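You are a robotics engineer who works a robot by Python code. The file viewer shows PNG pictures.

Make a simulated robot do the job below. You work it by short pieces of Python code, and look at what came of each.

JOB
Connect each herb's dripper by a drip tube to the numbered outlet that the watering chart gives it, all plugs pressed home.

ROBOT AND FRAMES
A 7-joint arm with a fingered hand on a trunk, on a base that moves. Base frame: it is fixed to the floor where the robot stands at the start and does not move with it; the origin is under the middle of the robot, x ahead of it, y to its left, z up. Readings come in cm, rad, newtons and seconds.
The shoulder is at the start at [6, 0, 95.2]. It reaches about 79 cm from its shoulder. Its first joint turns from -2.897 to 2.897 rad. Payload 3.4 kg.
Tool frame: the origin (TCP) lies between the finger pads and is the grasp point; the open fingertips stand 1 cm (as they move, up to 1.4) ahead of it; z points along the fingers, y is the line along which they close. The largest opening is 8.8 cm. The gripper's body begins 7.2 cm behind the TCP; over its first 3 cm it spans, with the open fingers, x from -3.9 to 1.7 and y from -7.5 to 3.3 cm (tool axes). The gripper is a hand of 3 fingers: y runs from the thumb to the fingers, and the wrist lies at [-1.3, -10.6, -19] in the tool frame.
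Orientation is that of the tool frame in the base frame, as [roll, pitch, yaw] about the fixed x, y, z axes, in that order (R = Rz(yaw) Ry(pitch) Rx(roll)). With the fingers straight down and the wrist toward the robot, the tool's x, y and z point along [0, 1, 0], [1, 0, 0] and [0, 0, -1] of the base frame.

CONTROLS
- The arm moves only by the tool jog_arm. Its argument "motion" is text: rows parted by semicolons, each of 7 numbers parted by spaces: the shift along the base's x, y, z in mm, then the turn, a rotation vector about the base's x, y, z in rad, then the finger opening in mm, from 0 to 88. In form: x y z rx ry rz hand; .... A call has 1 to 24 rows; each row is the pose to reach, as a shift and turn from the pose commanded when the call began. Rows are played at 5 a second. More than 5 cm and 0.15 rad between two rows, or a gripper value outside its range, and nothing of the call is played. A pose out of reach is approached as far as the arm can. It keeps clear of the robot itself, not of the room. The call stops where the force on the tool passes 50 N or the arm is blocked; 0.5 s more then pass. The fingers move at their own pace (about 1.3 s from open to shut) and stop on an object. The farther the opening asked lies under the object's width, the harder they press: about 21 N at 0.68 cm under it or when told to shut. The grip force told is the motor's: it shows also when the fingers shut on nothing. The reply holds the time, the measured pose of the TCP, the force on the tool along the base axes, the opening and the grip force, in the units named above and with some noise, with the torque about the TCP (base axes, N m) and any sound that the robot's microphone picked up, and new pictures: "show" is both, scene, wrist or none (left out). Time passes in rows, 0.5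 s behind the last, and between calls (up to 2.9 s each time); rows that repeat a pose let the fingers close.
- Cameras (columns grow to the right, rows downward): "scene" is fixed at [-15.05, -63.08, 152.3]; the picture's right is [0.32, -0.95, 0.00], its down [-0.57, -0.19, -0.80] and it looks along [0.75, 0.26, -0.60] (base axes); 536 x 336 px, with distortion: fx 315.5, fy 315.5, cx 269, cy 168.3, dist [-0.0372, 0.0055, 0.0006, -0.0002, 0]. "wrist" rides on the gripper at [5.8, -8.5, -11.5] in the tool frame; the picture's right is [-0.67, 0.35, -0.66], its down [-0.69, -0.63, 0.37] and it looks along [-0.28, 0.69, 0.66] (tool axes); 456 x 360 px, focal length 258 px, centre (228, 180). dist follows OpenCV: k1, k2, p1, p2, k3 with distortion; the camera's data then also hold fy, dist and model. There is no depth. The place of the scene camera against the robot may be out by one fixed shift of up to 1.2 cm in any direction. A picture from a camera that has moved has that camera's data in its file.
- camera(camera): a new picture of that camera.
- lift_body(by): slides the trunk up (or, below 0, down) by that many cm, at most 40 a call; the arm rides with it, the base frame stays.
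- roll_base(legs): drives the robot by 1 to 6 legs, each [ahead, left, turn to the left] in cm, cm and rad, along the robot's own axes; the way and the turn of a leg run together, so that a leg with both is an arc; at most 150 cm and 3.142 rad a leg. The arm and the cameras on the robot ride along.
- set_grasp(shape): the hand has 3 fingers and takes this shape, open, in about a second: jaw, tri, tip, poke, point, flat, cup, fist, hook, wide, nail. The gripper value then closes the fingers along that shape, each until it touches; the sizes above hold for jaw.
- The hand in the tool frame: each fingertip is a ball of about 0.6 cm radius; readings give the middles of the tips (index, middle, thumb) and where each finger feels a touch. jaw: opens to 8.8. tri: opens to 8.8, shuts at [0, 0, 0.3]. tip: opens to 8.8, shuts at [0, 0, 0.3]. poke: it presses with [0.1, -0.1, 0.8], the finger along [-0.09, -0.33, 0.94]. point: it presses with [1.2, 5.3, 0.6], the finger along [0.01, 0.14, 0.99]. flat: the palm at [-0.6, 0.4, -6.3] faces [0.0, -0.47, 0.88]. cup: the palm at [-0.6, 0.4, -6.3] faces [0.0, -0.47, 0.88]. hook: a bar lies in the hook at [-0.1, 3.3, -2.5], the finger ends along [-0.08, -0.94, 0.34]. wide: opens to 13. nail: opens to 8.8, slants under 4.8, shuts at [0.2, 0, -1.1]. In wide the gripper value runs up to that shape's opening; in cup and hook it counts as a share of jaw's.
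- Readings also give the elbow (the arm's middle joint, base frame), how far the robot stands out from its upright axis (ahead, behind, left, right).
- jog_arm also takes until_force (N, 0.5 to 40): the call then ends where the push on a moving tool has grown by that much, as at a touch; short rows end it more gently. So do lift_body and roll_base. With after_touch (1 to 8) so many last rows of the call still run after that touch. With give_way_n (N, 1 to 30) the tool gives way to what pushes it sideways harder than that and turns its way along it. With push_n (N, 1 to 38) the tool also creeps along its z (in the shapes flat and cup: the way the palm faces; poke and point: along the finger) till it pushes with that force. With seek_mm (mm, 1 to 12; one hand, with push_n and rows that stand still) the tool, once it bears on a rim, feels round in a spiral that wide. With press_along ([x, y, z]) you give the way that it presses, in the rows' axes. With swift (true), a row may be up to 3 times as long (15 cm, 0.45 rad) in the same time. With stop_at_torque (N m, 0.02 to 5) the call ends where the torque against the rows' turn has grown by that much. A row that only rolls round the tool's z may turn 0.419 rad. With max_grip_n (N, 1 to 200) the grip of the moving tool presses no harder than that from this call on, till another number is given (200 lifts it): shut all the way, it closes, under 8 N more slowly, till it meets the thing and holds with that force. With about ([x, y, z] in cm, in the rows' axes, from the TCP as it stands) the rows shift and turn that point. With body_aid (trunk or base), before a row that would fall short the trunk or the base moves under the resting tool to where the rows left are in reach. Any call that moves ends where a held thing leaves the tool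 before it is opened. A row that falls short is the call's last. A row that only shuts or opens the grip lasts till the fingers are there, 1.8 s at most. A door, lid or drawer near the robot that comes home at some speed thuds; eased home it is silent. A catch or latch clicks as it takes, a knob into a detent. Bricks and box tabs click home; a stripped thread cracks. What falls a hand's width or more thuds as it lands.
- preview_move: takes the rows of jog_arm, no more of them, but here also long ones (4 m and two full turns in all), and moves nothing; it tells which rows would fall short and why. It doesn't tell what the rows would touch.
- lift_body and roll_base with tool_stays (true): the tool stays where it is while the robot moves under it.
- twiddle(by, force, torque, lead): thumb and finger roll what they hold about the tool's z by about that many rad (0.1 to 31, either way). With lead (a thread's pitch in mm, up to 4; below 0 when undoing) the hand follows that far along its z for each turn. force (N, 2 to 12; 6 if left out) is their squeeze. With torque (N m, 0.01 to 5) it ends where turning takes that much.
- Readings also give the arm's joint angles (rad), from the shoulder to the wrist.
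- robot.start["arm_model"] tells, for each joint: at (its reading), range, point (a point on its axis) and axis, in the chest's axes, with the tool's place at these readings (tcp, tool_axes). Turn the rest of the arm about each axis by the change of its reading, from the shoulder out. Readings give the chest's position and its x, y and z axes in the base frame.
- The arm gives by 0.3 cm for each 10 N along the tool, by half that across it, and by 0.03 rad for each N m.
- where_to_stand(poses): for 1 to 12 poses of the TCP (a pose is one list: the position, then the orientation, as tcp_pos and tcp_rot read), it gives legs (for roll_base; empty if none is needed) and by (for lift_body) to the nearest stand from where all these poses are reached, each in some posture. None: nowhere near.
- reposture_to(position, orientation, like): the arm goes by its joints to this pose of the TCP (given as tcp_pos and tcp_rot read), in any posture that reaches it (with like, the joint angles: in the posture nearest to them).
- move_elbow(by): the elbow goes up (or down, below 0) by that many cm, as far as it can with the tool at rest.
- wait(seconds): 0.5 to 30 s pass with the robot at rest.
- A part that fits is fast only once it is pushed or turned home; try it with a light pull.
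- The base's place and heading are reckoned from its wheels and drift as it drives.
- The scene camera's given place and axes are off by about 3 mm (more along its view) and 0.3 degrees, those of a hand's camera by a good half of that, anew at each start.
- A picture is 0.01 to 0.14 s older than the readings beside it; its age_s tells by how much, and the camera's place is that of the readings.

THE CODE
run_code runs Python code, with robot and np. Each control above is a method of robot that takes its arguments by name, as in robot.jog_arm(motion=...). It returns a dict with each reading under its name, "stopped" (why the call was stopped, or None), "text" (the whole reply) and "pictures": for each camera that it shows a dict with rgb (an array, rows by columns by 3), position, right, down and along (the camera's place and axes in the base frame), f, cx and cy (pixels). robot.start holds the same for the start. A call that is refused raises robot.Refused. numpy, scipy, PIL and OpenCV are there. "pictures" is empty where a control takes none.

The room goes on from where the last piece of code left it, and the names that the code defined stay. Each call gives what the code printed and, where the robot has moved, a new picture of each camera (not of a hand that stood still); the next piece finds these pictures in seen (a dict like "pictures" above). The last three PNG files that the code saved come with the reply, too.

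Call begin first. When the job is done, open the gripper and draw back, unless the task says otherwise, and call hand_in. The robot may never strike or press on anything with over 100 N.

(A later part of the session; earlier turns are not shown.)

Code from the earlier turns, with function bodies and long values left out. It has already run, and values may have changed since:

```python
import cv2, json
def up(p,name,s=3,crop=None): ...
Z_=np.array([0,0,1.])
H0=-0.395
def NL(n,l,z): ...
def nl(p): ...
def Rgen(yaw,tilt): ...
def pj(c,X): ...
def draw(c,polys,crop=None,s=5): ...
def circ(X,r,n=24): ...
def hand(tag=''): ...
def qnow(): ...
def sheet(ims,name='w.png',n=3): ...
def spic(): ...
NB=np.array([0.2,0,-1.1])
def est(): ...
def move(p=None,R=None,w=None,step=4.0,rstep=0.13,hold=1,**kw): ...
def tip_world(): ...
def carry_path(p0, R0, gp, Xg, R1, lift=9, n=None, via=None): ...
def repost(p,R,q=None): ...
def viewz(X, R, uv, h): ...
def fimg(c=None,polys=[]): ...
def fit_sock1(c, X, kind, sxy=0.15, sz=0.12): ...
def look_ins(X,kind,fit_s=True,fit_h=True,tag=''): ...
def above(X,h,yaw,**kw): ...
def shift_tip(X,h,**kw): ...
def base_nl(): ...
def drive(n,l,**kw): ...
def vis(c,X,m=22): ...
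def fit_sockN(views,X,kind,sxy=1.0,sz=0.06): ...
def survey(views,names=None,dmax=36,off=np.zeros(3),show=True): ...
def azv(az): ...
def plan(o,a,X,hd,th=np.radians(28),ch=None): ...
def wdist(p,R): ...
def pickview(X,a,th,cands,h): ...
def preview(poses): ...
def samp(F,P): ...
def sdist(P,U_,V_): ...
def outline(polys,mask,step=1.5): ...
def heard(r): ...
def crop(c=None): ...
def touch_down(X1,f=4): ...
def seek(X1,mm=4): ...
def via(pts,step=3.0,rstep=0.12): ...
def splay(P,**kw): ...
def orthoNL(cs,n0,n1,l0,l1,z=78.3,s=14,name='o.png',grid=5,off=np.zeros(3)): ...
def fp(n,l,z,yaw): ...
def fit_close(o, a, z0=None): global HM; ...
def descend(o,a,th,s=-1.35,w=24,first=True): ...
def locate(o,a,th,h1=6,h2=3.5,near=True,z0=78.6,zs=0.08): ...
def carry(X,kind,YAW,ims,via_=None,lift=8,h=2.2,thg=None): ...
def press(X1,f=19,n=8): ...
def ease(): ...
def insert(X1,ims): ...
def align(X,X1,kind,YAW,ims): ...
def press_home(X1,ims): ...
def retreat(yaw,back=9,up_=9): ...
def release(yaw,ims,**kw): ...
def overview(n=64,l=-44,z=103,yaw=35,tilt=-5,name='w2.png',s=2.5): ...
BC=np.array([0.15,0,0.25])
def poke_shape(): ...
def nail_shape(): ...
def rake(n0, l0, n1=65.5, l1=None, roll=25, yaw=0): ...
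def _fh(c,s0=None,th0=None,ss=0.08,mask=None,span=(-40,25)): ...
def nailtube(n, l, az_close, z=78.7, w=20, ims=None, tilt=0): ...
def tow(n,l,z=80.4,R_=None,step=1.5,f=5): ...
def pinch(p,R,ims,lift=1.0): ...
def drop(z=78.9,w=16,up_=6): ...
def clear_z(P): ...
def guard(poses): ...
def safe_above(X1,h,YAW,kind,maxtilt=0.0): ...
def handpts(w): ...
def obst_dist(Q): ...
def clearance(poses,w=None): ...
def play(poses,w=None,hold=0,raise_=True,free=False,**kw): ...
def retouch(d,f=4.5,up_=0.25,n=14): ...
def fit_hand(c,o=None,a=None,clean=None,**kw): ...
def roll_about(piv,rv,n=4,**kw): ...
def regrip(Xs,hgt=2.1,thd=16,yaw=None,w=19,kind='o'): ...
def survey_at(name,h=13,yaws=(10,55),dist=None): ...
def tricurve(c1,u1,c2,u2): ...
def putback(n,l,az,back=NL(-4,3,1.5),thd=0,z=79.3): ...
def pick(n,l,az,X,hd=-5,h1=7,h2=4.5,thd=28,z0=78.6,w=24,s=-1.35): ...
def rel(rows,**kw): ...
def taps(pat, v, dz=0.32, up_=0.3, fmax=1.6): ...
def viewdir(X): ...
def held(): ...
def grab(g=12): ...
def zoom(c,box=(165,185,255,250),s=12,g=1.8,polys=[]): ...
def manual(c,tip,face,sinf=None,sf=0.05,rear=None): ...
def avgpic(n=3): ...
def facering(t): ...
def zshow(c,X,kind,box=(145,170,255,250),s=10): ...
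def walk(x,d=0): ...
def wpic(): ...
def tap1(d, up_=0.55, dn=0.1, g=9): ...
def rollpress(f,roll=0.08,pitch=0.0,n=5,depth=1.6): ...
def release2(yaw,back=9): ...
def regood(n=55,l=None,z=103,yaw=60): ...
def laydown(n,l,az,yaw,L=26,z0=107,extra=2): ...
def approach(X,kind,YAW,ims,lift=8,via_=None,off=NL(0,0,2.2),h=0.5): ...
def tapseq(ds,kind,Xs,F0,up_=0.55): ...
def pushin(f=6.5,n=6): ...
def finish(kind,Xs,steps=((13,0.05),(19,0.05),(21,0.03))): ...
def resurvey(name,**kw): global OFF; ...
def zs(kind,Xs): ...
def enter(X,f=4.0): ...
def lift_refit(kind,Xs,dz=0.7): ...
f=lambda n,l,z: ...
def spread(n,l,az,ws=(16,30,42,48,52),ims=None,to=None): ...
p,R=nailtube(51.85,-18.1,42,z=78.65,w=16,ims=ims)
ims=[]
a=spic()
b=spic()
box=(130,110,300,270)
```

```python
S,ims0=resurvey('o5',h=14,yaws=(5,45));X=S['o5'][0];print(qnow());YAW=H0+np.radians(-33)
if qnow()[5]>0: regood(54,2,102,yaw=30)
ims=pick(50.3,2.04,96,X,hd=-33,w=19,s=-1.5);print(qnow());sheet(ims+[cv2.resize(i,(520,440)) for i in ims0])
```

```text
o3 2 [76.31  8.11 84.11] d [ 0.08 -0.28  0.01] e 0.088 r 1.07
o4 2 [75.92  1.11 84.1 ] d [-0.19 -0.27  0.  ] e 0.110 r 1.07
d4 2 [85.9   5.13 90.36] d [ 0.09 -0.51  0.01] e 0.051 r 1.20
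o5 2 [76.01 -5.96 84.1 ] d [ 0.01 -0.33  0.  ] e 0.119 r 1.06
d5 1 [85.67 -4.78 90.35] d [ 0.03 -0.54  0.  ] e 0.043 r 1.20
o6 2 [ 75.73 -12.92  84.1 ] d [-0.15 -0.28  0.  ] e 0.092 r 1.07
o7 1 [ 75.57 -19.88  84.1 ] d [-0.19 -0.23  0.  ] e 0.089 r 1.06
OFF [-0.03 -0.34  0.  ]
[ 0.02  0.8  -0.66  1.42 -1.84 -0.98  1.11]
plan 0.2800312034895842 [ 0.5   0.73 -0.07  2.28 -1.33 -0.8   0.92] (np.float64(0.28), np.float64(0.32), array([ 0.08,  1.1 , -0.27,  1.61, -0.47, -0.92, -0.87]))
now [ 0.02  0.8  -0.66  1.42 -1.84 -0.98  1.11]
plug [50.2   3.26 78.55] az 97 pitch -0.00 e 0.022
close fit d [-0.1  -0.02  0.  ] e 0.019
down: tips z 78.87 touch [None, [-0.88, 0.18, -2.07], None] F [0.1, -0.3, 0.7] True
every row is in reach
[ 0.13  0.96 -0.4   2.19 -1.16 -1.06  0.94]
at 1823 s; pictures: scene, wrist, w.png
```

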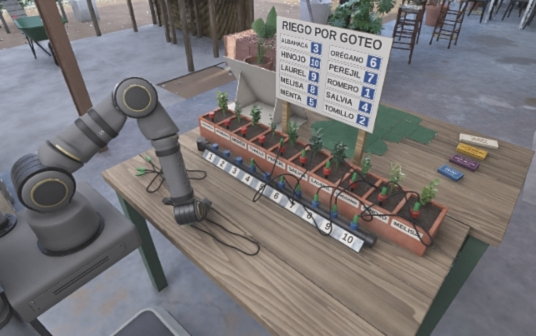

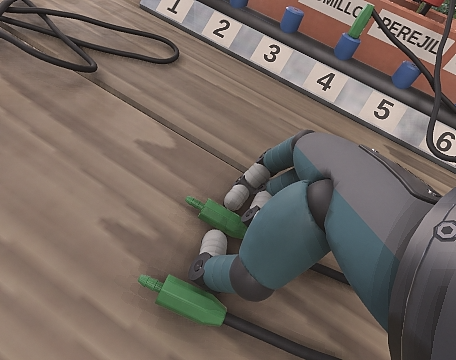

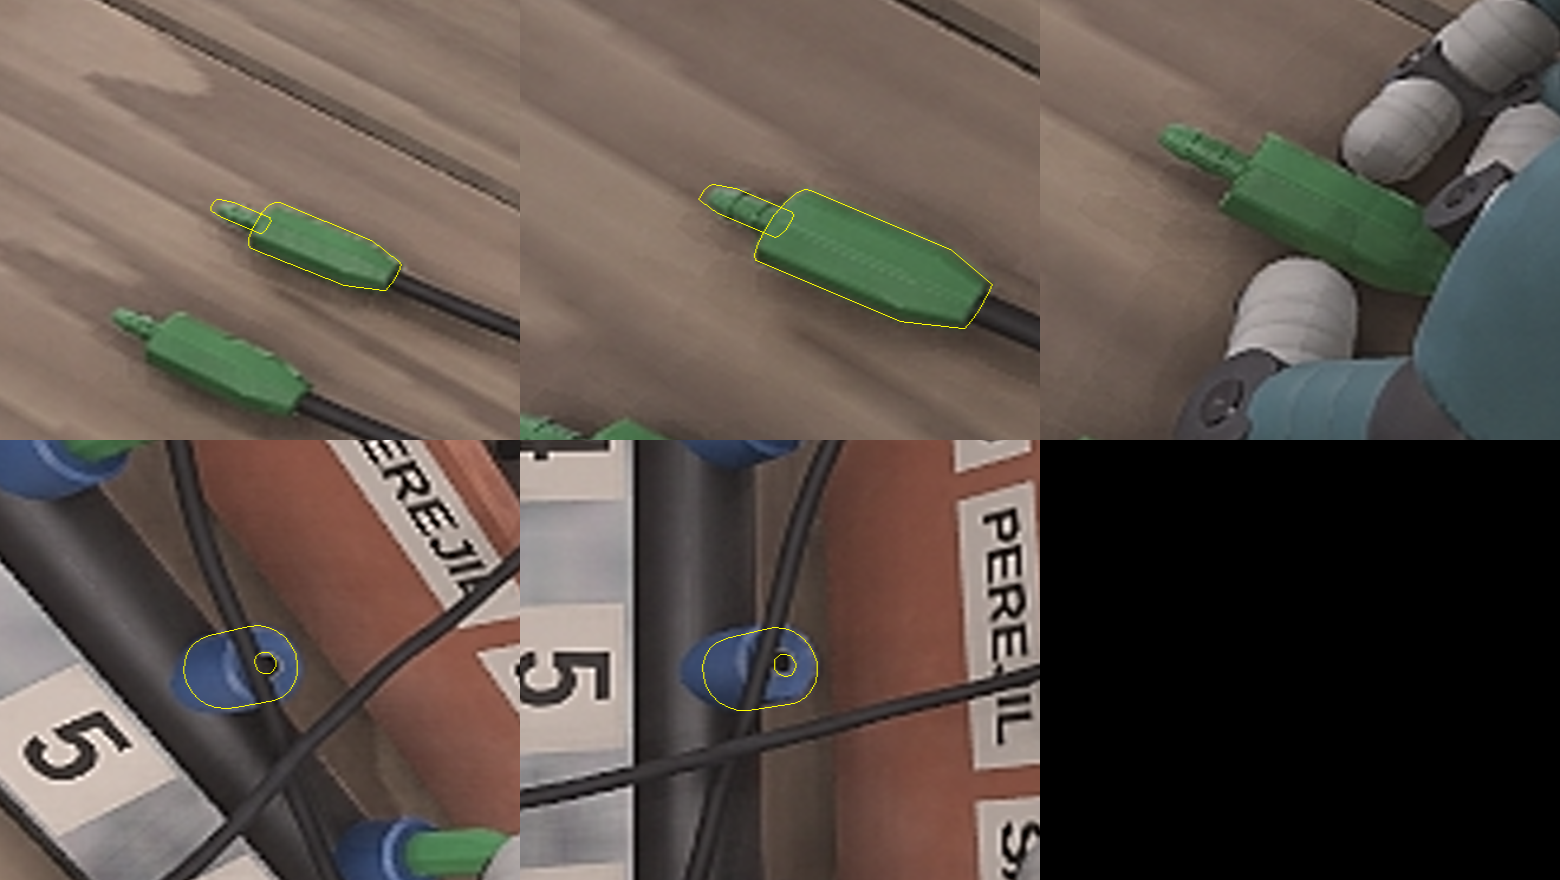

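```python
move(est()[0]+[0,0,2],step=1);move(est()[0]+[0,0,14]);poke_shape()
R=Rgen(10,0);f=lambda n,l,z:(NL(n,l,z)-R@BC,R)
splay(via([f(70,-3,98),f(77.6,-3.3,91)]),hold=1,free=True);c=wpic();print(qnow(),BC)
up(draw(c,[pj(c,circ(NL(77.6,-3.3,84.6),0.6))],None,2),'w.png',1)
```

```text
[-0.08  1.   -0.57  1.2  -1.94 -0.67  2.02] [0.15 0.   0.25]
at 1829 s; pictures: scene, wrist, w.png
```

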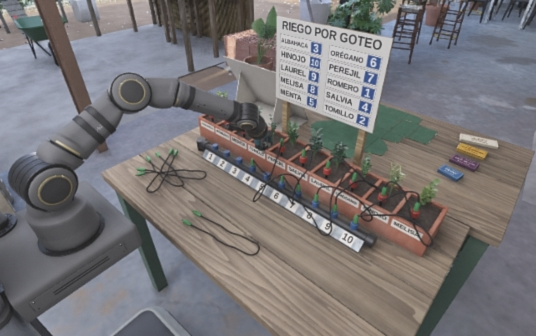

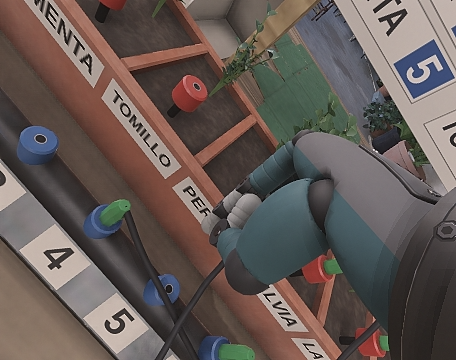

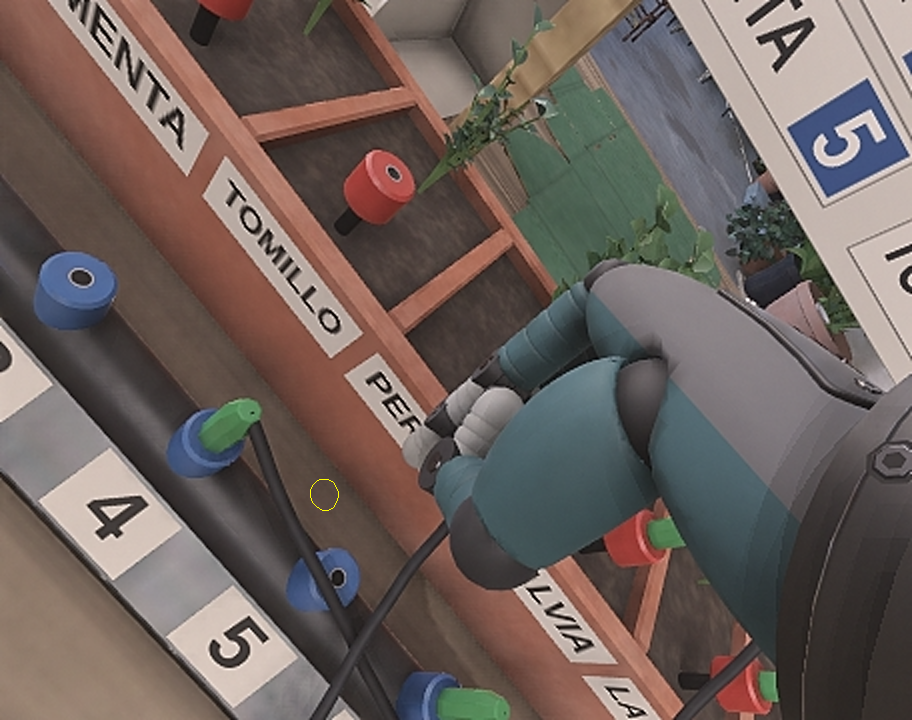

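```python
import inspect
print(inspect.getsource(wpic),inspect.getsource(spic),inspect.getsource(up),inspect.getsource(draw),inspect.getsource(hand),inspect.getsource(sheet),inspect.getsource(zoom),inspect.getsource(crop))
c=wpic();s=spic()
print(nl(est()[0]),qnow())
```

```text
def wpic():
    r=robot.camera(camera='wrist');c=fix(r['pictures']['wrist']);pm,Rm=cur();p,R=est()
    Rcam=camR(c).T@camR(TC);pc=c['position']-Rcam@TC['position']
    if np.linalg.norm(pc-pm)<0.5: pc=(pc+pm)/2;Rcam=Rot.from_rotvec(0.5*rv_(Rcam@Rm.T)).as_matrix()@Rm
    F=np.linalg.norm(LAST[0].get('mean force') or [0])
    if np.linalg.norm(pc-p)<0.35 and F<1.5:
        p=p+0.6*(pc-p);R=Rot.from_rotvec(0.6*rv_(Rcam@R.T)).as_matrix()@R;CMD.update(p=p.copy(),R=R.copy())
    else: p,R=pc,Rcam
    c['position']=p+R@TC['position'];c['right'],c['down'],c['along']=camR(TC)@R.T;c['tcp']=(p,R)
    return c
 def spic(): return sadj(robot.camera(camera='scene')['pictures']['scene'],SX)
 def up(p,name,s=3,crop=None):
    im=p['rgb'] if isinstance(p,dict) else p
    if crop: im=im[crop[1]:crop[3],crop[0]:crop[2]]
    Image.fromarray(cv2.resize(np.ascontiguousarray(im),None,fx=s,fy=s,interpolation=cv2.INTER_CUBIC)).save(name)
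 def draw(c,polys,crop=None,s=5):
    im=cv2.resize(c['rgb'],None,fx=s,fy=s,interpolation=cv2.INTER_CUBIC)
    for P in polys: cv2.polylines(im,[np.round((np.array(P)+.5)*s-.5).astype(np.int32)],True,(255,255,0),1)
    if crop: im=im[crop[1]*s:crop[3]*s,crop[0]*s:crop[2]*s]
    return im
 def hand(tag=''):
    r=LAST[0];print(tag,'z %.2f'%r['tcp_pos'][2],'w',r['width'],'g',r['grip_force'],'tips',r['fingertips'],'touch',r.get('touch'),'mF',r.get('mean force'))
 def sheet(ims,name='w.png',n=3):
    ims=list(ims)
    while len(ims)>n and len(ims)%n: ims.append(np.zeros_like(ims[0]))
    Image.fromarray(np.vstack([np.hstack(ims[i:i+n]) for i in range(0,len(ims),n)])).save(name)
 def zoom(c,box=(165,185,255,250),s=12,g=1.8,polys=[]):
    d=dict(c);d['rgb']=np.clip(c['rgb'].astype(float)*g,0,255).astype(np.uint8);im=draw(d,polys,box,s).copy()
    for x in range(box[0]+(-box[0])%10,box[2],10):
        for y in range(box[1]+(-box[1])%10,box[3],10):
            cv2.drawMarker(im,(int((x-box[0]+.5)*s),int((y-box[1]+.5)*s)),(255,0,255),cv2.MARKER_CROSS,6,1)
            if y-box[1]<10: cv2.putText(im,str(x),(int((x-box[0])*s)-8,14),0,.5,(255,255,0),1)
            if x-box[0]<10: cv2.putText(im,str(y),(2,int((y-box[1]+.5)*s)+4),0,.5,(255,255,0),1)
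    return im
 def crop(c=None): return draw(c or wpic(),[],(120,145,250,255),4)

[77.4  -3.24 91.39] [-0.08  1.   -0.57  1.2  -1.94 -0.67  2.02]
at 1829 s; pictures: none, as the robot has not moved
```

```python
up(c,'w.png',2.5);up(s,'s.png',2.5)
```

```text
at 1829 s; pictures: w.png, s.png
```

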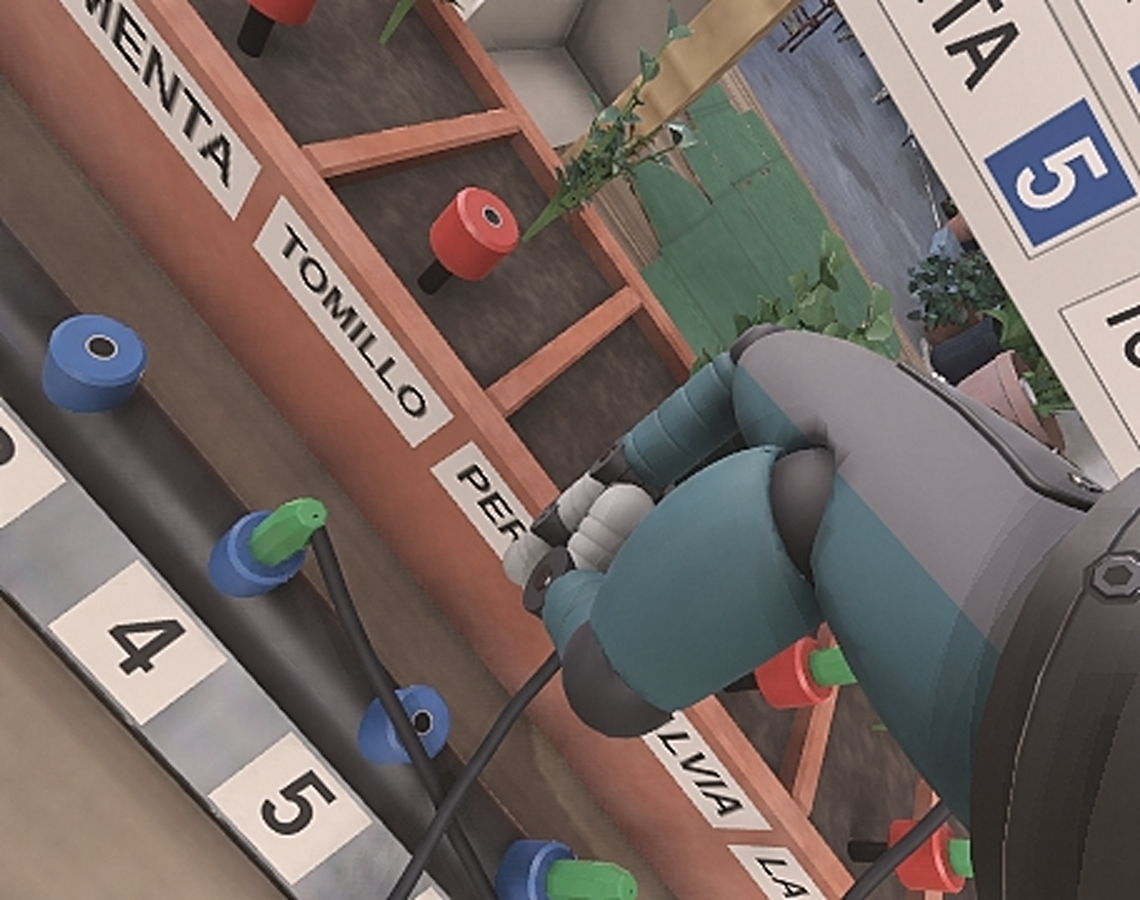

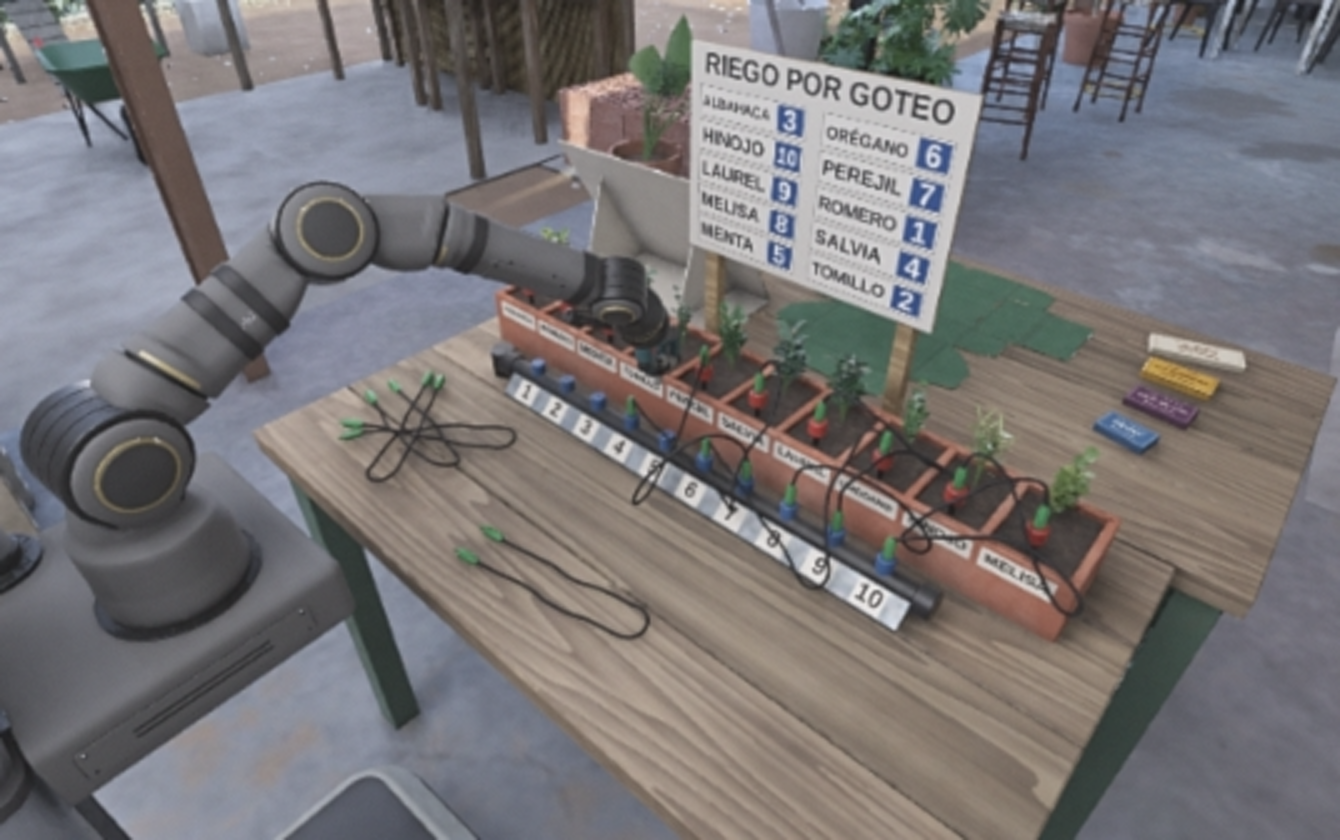

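```python
R=Rgen(10,0);f=lambda n,l,z:(NL(n,l,z)-R@BC,R)
print(BC)
r=play(via([f(77.7,-3.3,88)],step=0.6),until_force=2,raise_=False,hold=1);hand('a');print(r['stopped']);c1=wpic()
if not r['stopped']:
    r=play(via([f(77.7,-3.3,84.8)],step=0.3),until_force=2,raise_=False,hold=2);hand('b');print(r['stopped'])
c2=wpic();print(nl(est()[0]+R@BC))
sheet([draw(c,[],(90,130,300,340),3) for c in (c1,c2)],n=2)
```

```text
[0.15 0.   0.25]
a z 88.25 w 0.02 g 0.1 tips [[0.2, 0.15, 0.23], [-0.79, -0.3, -3.95], [0.5, -0.19, -3.44]] touch None mF None
None
b z 84.96 w 0.02 g 0.0 tips [[0.2, 0.15, 0.23], [-0.79, -0.3, -3.95], [0.5, -0.19, -3.44]] touch None mF [-0.07, -0.09, -0.05]
None
[77.72 -3.33 84.72]
at 1834 s; pictures: scene, wrist, w.png
```

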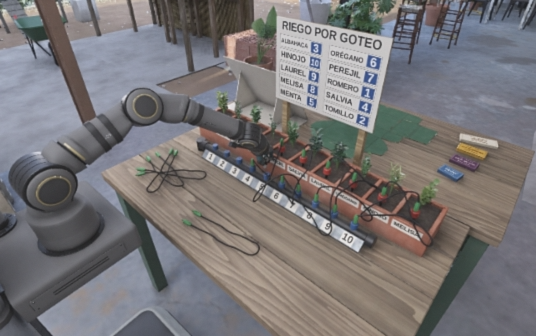

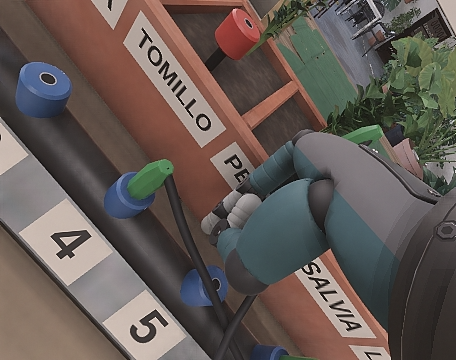

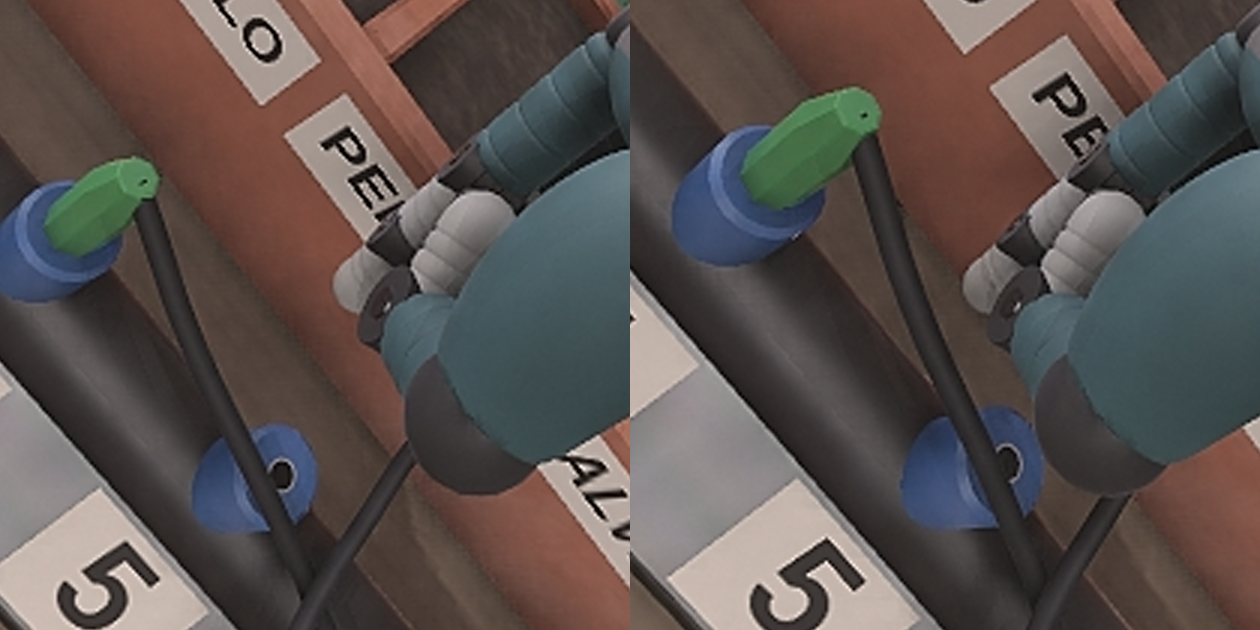

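```python
r=play(via([f(77.6,-3.3,84.0),f(75,-3.3,83.8)],step=0.4),until_force=3,raise_=False,hold=2);hand('a');print(r['stopped']);c1=wpic()
if not r['stopped']:
    r=play(via([f(72.8,-3.3,83.3)],step=0.3),until_force=3,raise_=False,hold=2);hand('b');print(r['stopped'])
c2=wpic();print(nl(est()[0]+R@BC))
sheet([draw(c,[],(90,130,300,340),3) for c in (c1,c2)],n=2)
```

```text
a z 84.26 w 0.02 g 0.0 tips [[0.2, 0.15, 0.23], [-0.79, -0.3, -3.95], [0.5, -0.19, -3.44]] touch None mF [-0.02, 0.03, -0.29]
None
b z 83.60 w 0.02 g 0.1 tips [[0.23, -0.08, 0.26], [-0.79, -0.3, -3.95], [0.5, -0.19, -3.44]] touch None mF [0.37, 0.28, 0.05]
None
[72.84 -3.28 83.31]
at 1839 s; pictures: scene, wrist, w.png
```

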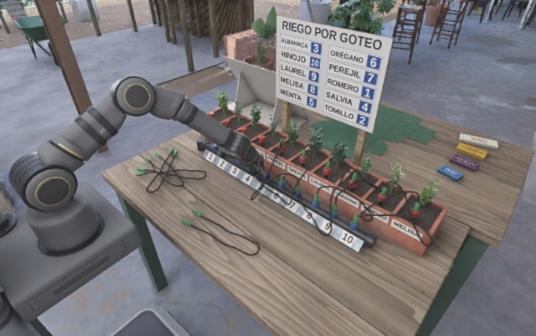

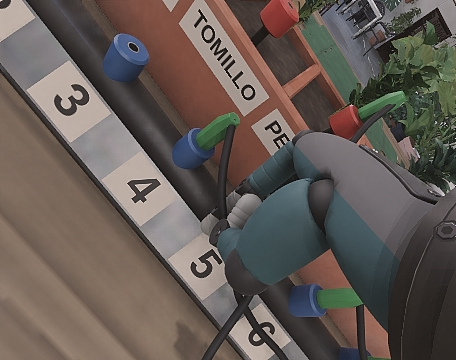

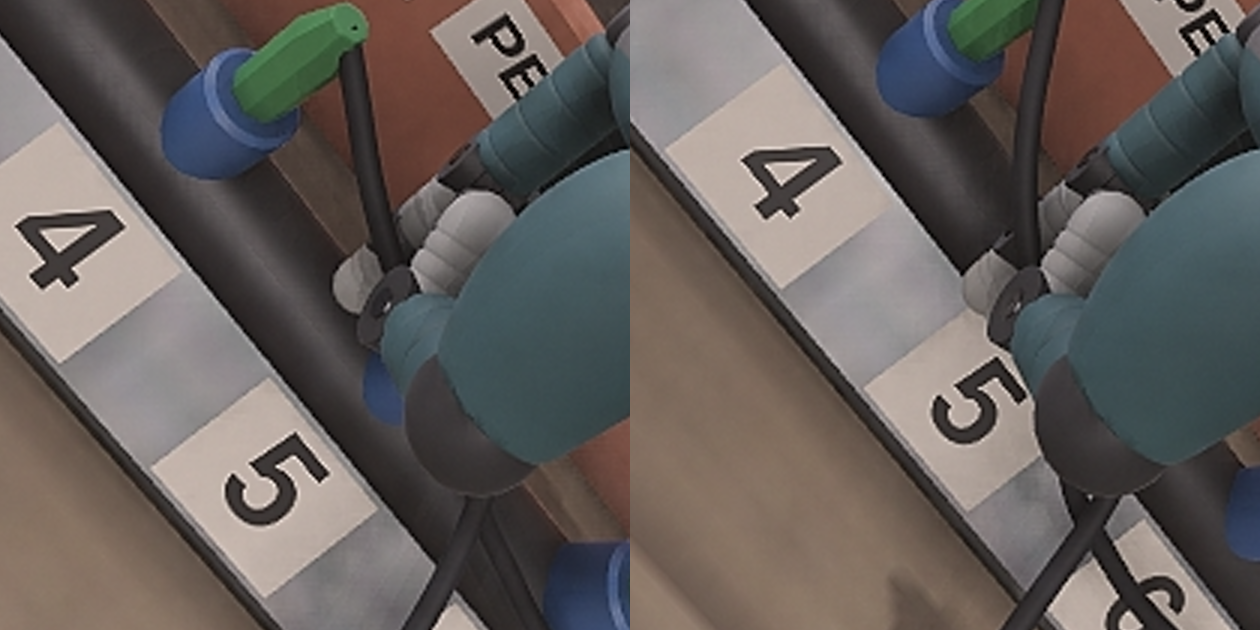

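```python
r=play(via([f(71.8,-3.3,83.2)],step=0.3),until_force=2,raise_=False,hold=3);hand('a');print(r['stopped'])
r=play(via([f(76.8,-3.3,84.0),f(77.3,-3.3,90)],step=0.5),until_force=3,raise_=False,hold=2);hand('b');print(r['stopped'])
c2=wpic();up(c2,'w.png',2.5)
```

```text
a z 83.53 w 0.02 g 0.0 tips [[0.16, 0.06, 0.32], [-0.79, -0.3, -3.95], [0.5, -0.19, -3.44]] touch None mF [0.15, -0.31, -0.21]
None
b z 90.16 w 0.02 g 0.0 tips [[0.16, 0.06, 0.32], [-0.79, -0.3, -3.95], [0.5, -0.19, -3.44]] touch None mF None
None
at 1847 s; pictures: scene, wrist, w.png
```

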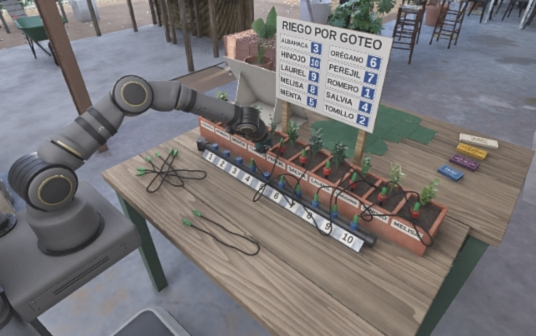

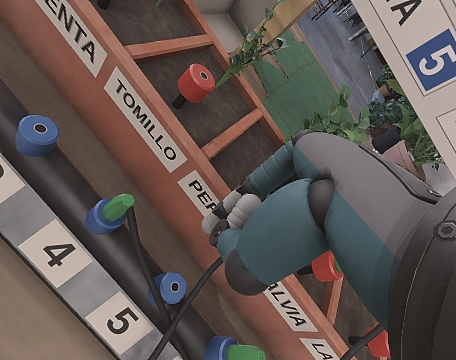

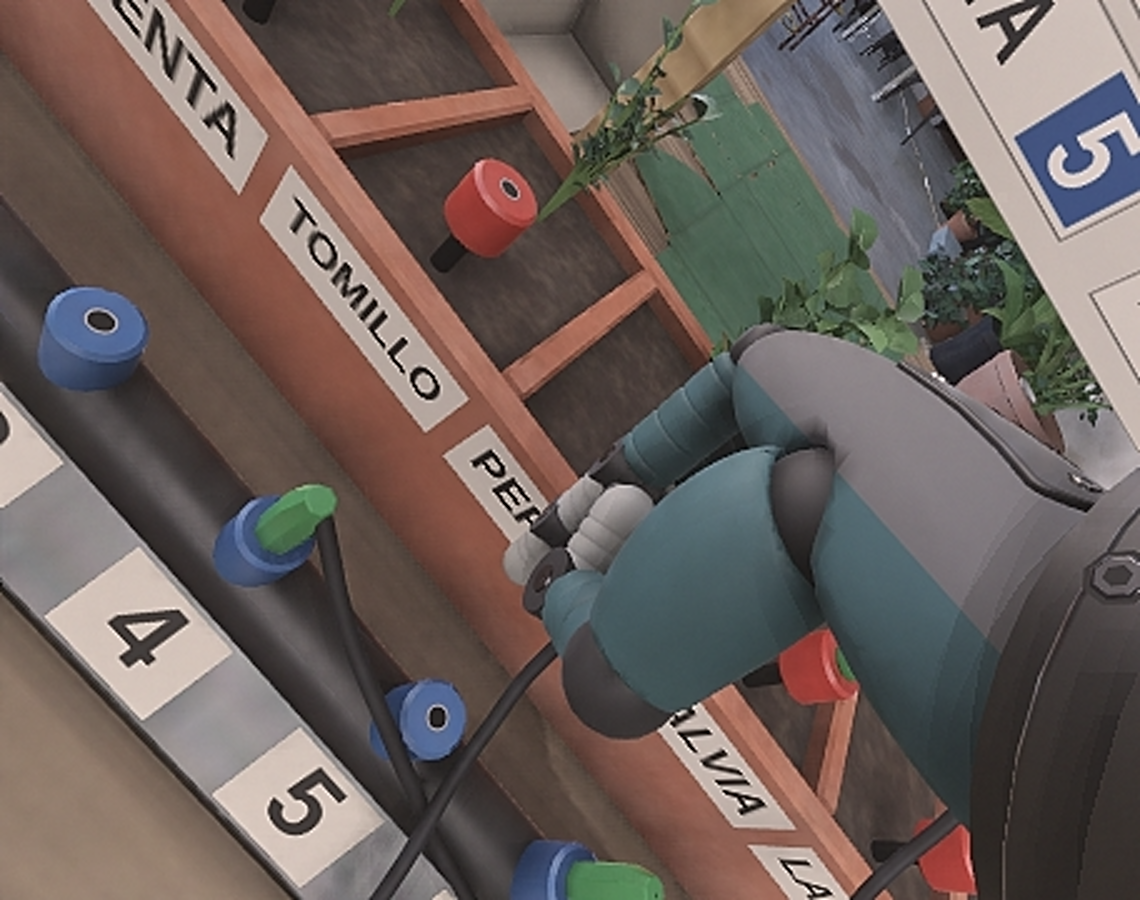

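```python
move(est()[0]+NL(-6,0,9));nail_shape()
S,ims0=resurvey('o5',h=12,yaws=(10,50));X=S['o5'][0];print(nl(X))
c=overview(52,-2,100,yaw=40,s=2.5)
sheet(ims0,'w.png',n=2)
```

```text
o3 2 [76.2   8.13 84.11] d [-0.04 -0.26  0.01] e 0.057 r 1.07
o4 2 [75.94  1.11 84.1 ] d [-0.18 -0.27  0.  ] e 0.074 r 1.07
d4 2 [85.73  5.19 90.36] d [-0.09 -0.45  0.01] e 0.026 r 1.20
o5 2 [75.96 -5.92 84.1 ] d [-0.03 -0.29  0.  ] e 0.058 r 1.07
d5 1 [85.6  -4.64 90.35] d [-0.05 -0.4  -0.  ] e 0.064 r 1.19
o6 1 [ 75.81 -12.91  84.1 ] d [-0.06 -0.27  0.  ] e 0.055 r 1.06
OFF [-0.08 -0.32  0.  ]
[75.96 -5.92 84.1 ]
[65.97 39.24 78.65] az 41 102 len 4.2
[66.51 36.85 78.65] az 44 103 len 3.9
[50.19  2.09 78.65] az 97 428 len 4.2
[45.67  1.01 78.65] az 93 458 len 4.0
at 1855 s; pictures: scene, wrist, w2.png, w.png
```

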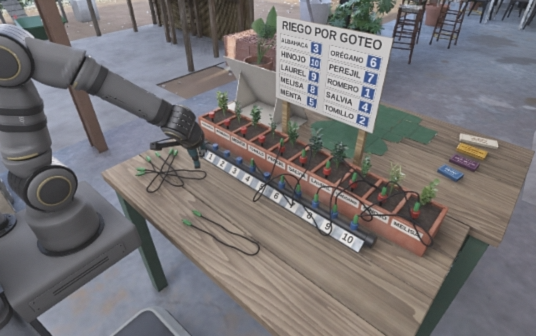

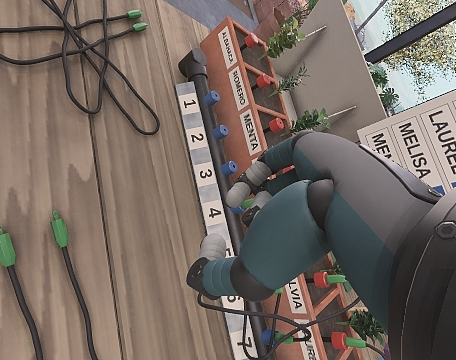

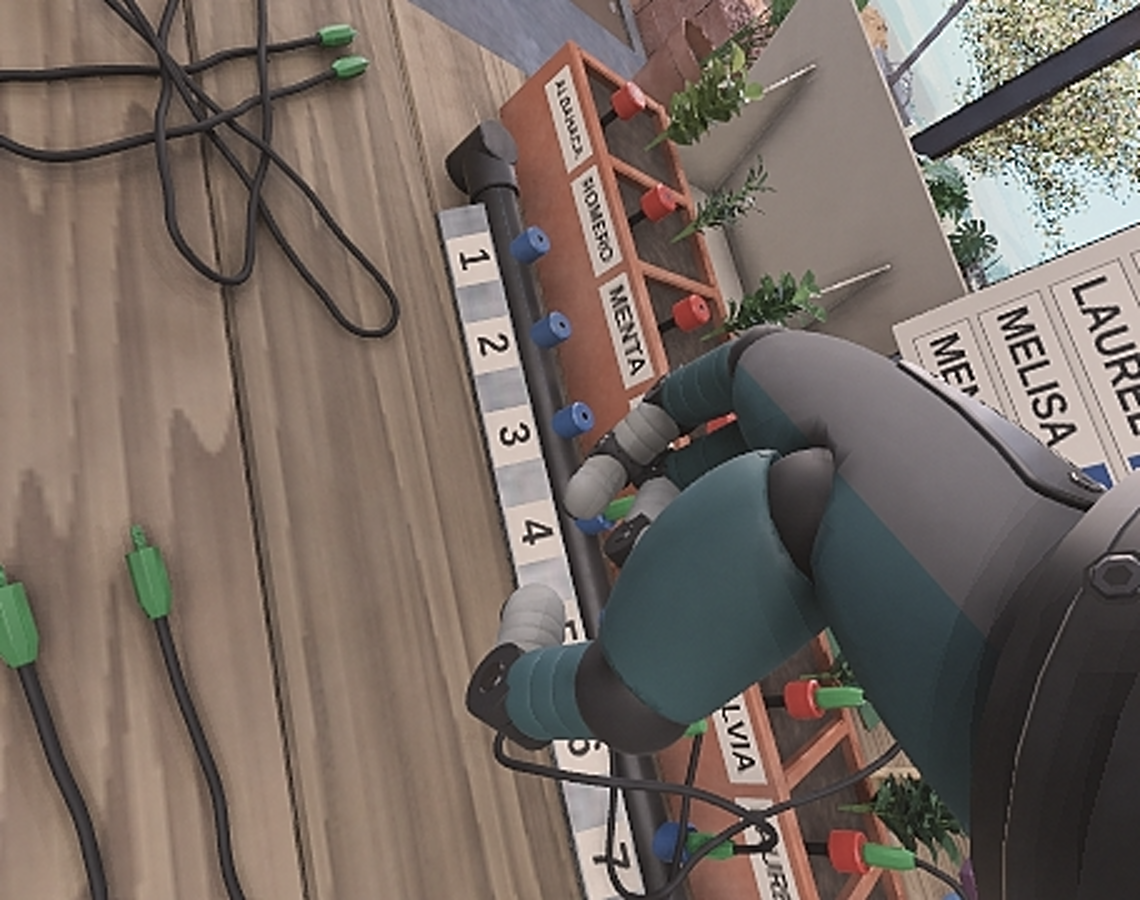

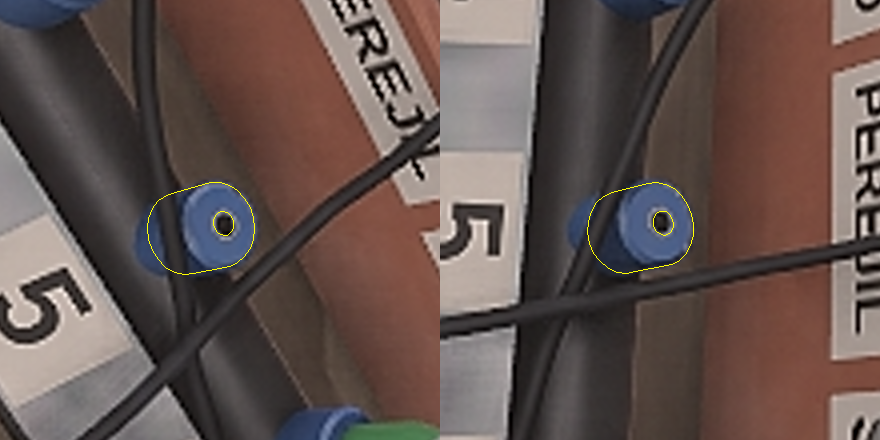

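```python
YAW=H0+np.radians(-33)
ims=pick(50.19,2.09,97,X,hd=-33,w=20,s=-1.5);sheet(ims)
```

```text
plan 0.28450833906809025 [ 0.5   0.73 -0.07  2.28 -1.36 -0.79  0.93] (np.float64(0.29), np.float64(0.32), array([ 0.08,  1.1 , -0.27,  1.62, -0.46, -0.91, -0.87]))
now [-0.07  0.04 -0.58  2.25 -2.19 -0.76  1.23]
plug [50.18  3.22 78.61] az 96 pitch -0.01 e 0.016
close fit d [-0.02 -0.03  0.  ] e 0.013
down: tips z 78.73 touch [[-0.27, 1.12, -0.48], None, None] F [-0.2, -0.1, 0.4] True
every row is in reach
at 1864 s; pictures: scene, wrist, w.png
```

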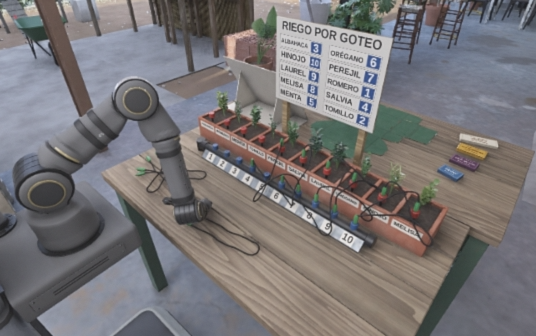

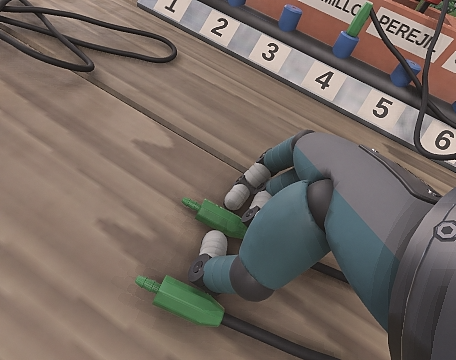

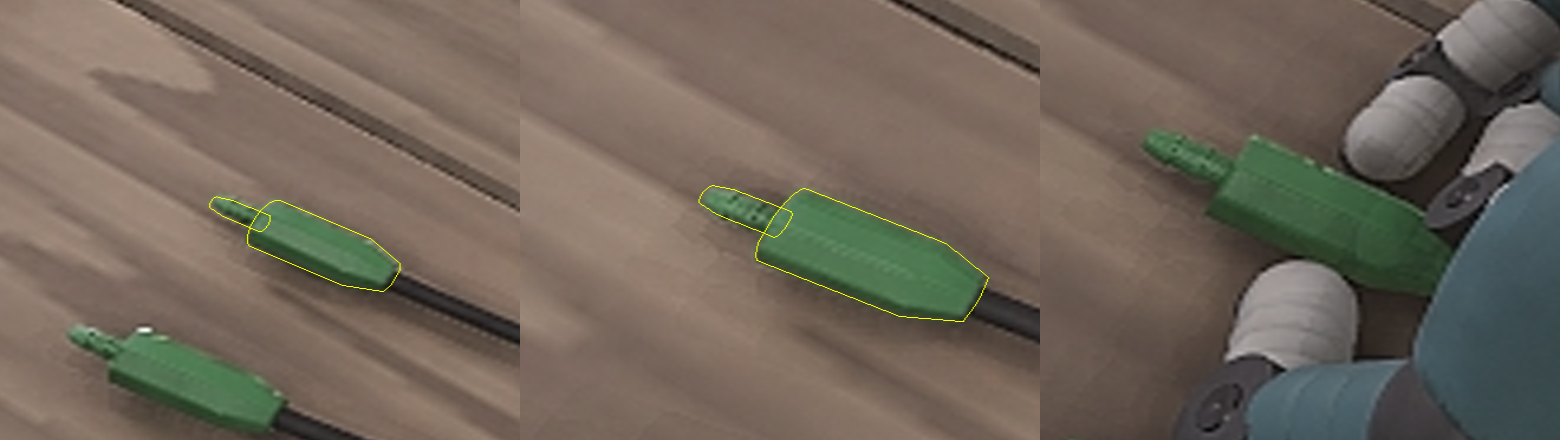

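```python
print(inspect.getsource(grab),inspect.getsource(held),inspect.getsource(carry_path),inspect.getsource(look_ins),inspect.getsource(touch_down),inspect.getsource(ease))
ims=[grab()];sheet(ims)
```

```text
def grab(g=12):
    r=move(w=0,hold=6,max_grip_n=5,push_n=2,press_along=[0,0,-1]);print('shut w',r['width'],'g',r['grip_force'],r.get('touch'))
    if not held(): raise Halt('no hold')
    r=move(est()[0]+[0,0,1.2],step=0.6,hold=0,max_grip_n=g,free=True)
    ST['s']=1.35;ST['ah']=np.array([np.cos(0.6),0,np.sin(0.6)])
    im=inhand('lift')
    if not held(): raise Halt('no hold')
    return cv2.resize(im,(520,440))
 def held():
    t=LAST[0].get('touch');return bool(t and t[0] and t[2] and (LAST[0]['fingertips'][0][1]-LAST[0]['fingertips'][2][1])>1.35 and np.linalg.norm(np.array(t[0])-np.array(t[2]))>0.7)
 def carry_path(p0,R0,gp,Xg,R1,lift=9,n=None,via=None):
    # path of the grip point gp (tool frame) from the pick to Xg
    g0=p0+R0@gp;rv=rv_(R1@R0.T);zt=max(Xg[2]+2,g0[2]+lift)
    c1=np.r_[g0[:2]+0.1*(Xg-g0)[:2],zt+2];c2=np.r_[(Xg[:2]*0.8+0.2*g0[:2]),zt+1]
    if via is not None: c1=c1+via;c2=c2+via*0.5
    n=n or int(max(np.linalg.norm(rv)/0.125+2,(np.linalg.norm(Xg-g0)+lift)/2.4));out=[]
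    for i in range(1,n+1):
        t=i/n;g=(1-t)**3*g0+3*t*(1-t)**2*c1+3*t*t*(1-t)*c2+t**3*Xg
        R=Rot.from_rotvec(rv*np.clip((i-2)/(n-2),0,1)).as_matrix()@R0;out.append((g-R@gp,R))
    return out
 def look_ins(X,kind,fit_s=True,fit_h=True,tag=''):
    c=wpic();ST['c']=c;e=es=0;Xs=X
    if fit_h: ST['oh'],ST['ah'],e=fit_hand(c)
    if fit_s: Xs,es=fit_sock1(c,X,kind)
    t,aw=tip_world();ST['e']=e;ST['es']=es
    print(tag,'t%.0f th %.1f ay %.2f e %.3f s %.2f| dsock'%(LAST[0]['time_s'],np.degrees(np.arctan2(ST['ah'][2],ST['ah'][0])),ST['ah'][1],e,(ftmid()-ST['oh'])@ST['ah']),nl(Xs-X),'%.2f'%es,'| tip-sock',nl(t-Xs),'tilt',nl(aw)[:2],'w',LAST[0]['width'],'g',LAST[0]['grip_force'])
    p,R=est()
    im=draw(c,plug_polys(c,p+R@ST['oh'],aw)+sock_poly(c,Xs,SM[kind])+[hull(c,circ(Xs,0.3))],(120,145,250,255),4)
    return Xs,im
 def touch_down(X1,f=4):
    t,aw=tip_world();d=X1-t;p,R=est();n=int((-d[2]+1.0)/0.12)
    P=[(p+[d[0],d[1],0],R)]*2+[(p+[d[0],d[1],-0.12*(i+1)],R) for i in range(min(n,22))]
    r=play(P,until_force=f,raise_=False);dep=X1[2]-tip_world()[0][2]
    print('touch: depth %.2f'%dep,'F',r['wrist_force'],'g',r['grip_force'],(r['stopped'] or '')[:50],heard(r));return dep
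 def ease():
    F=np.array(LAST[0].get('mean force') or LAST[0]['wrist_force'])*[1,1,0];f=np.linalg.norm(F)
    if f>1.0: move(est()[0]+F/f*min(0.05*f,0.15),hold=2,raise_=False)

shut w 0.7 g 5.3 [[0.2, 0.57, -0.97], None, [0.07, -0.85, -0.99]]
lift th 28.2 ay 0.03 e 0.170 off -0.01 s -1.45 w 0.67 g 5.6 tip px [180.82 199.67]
at 1868 s; pictures: scene, wrist, w.png
```

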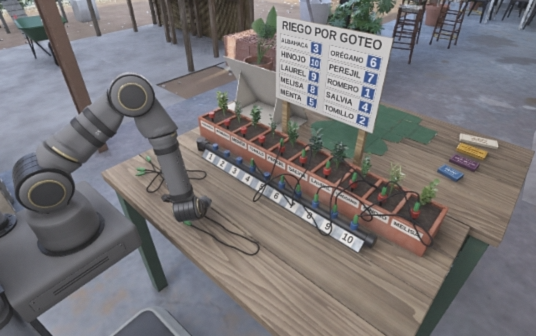

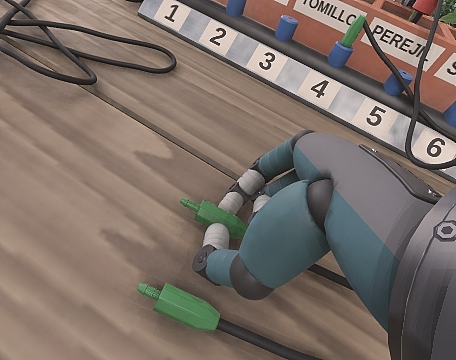

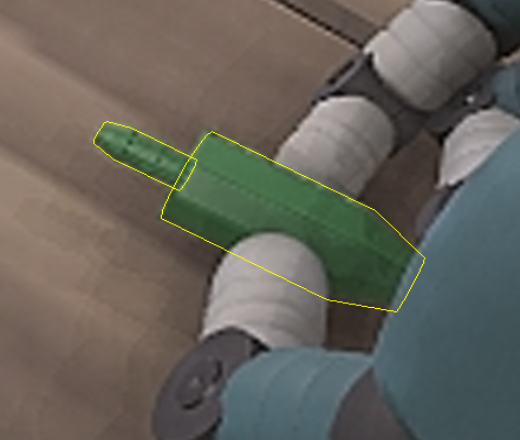

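```python
X2=approach(X,'o',YAW,ims,via_=NL(0,5,0))
v=viewdir(X);u=np.cross(Z_,v);sheet(ims,'w2.png');sheet([zshow(avgpic(2),X2,'o')])
```

```text
t1872 th 8.6 ay -0.00 e 0.312 s -1.40| dsock [-0.01  0.03 -0.01] 0.12 | tip-sock [-0.79  0.4   2.26] tilt [-0.3   0.15] w 0.66 g 5.5
 t1875 th 11.2 ay 0.02 e 0.513 s -1.39| dsock [-0.04  0.04 -0.01] 0.20 | tip-sock [0.21 0.   0.62] tilt [ 0.05 -0.  ] w 0.66 g 5.6
 z 87.49 w 0.66 g 5.6 tips [[0.34, 0.81, -1.01], [-0.71, -0.16, -4.87], [0.3, -1.18, -1.27]] touch [[0.39, 0.4, -0.97], None, [0.22, -0.79, -1.04]] mF [-0.37, -0.27, 0.02]
at 1876 s; pictures: scene, wrist, w2.png, w.png
```

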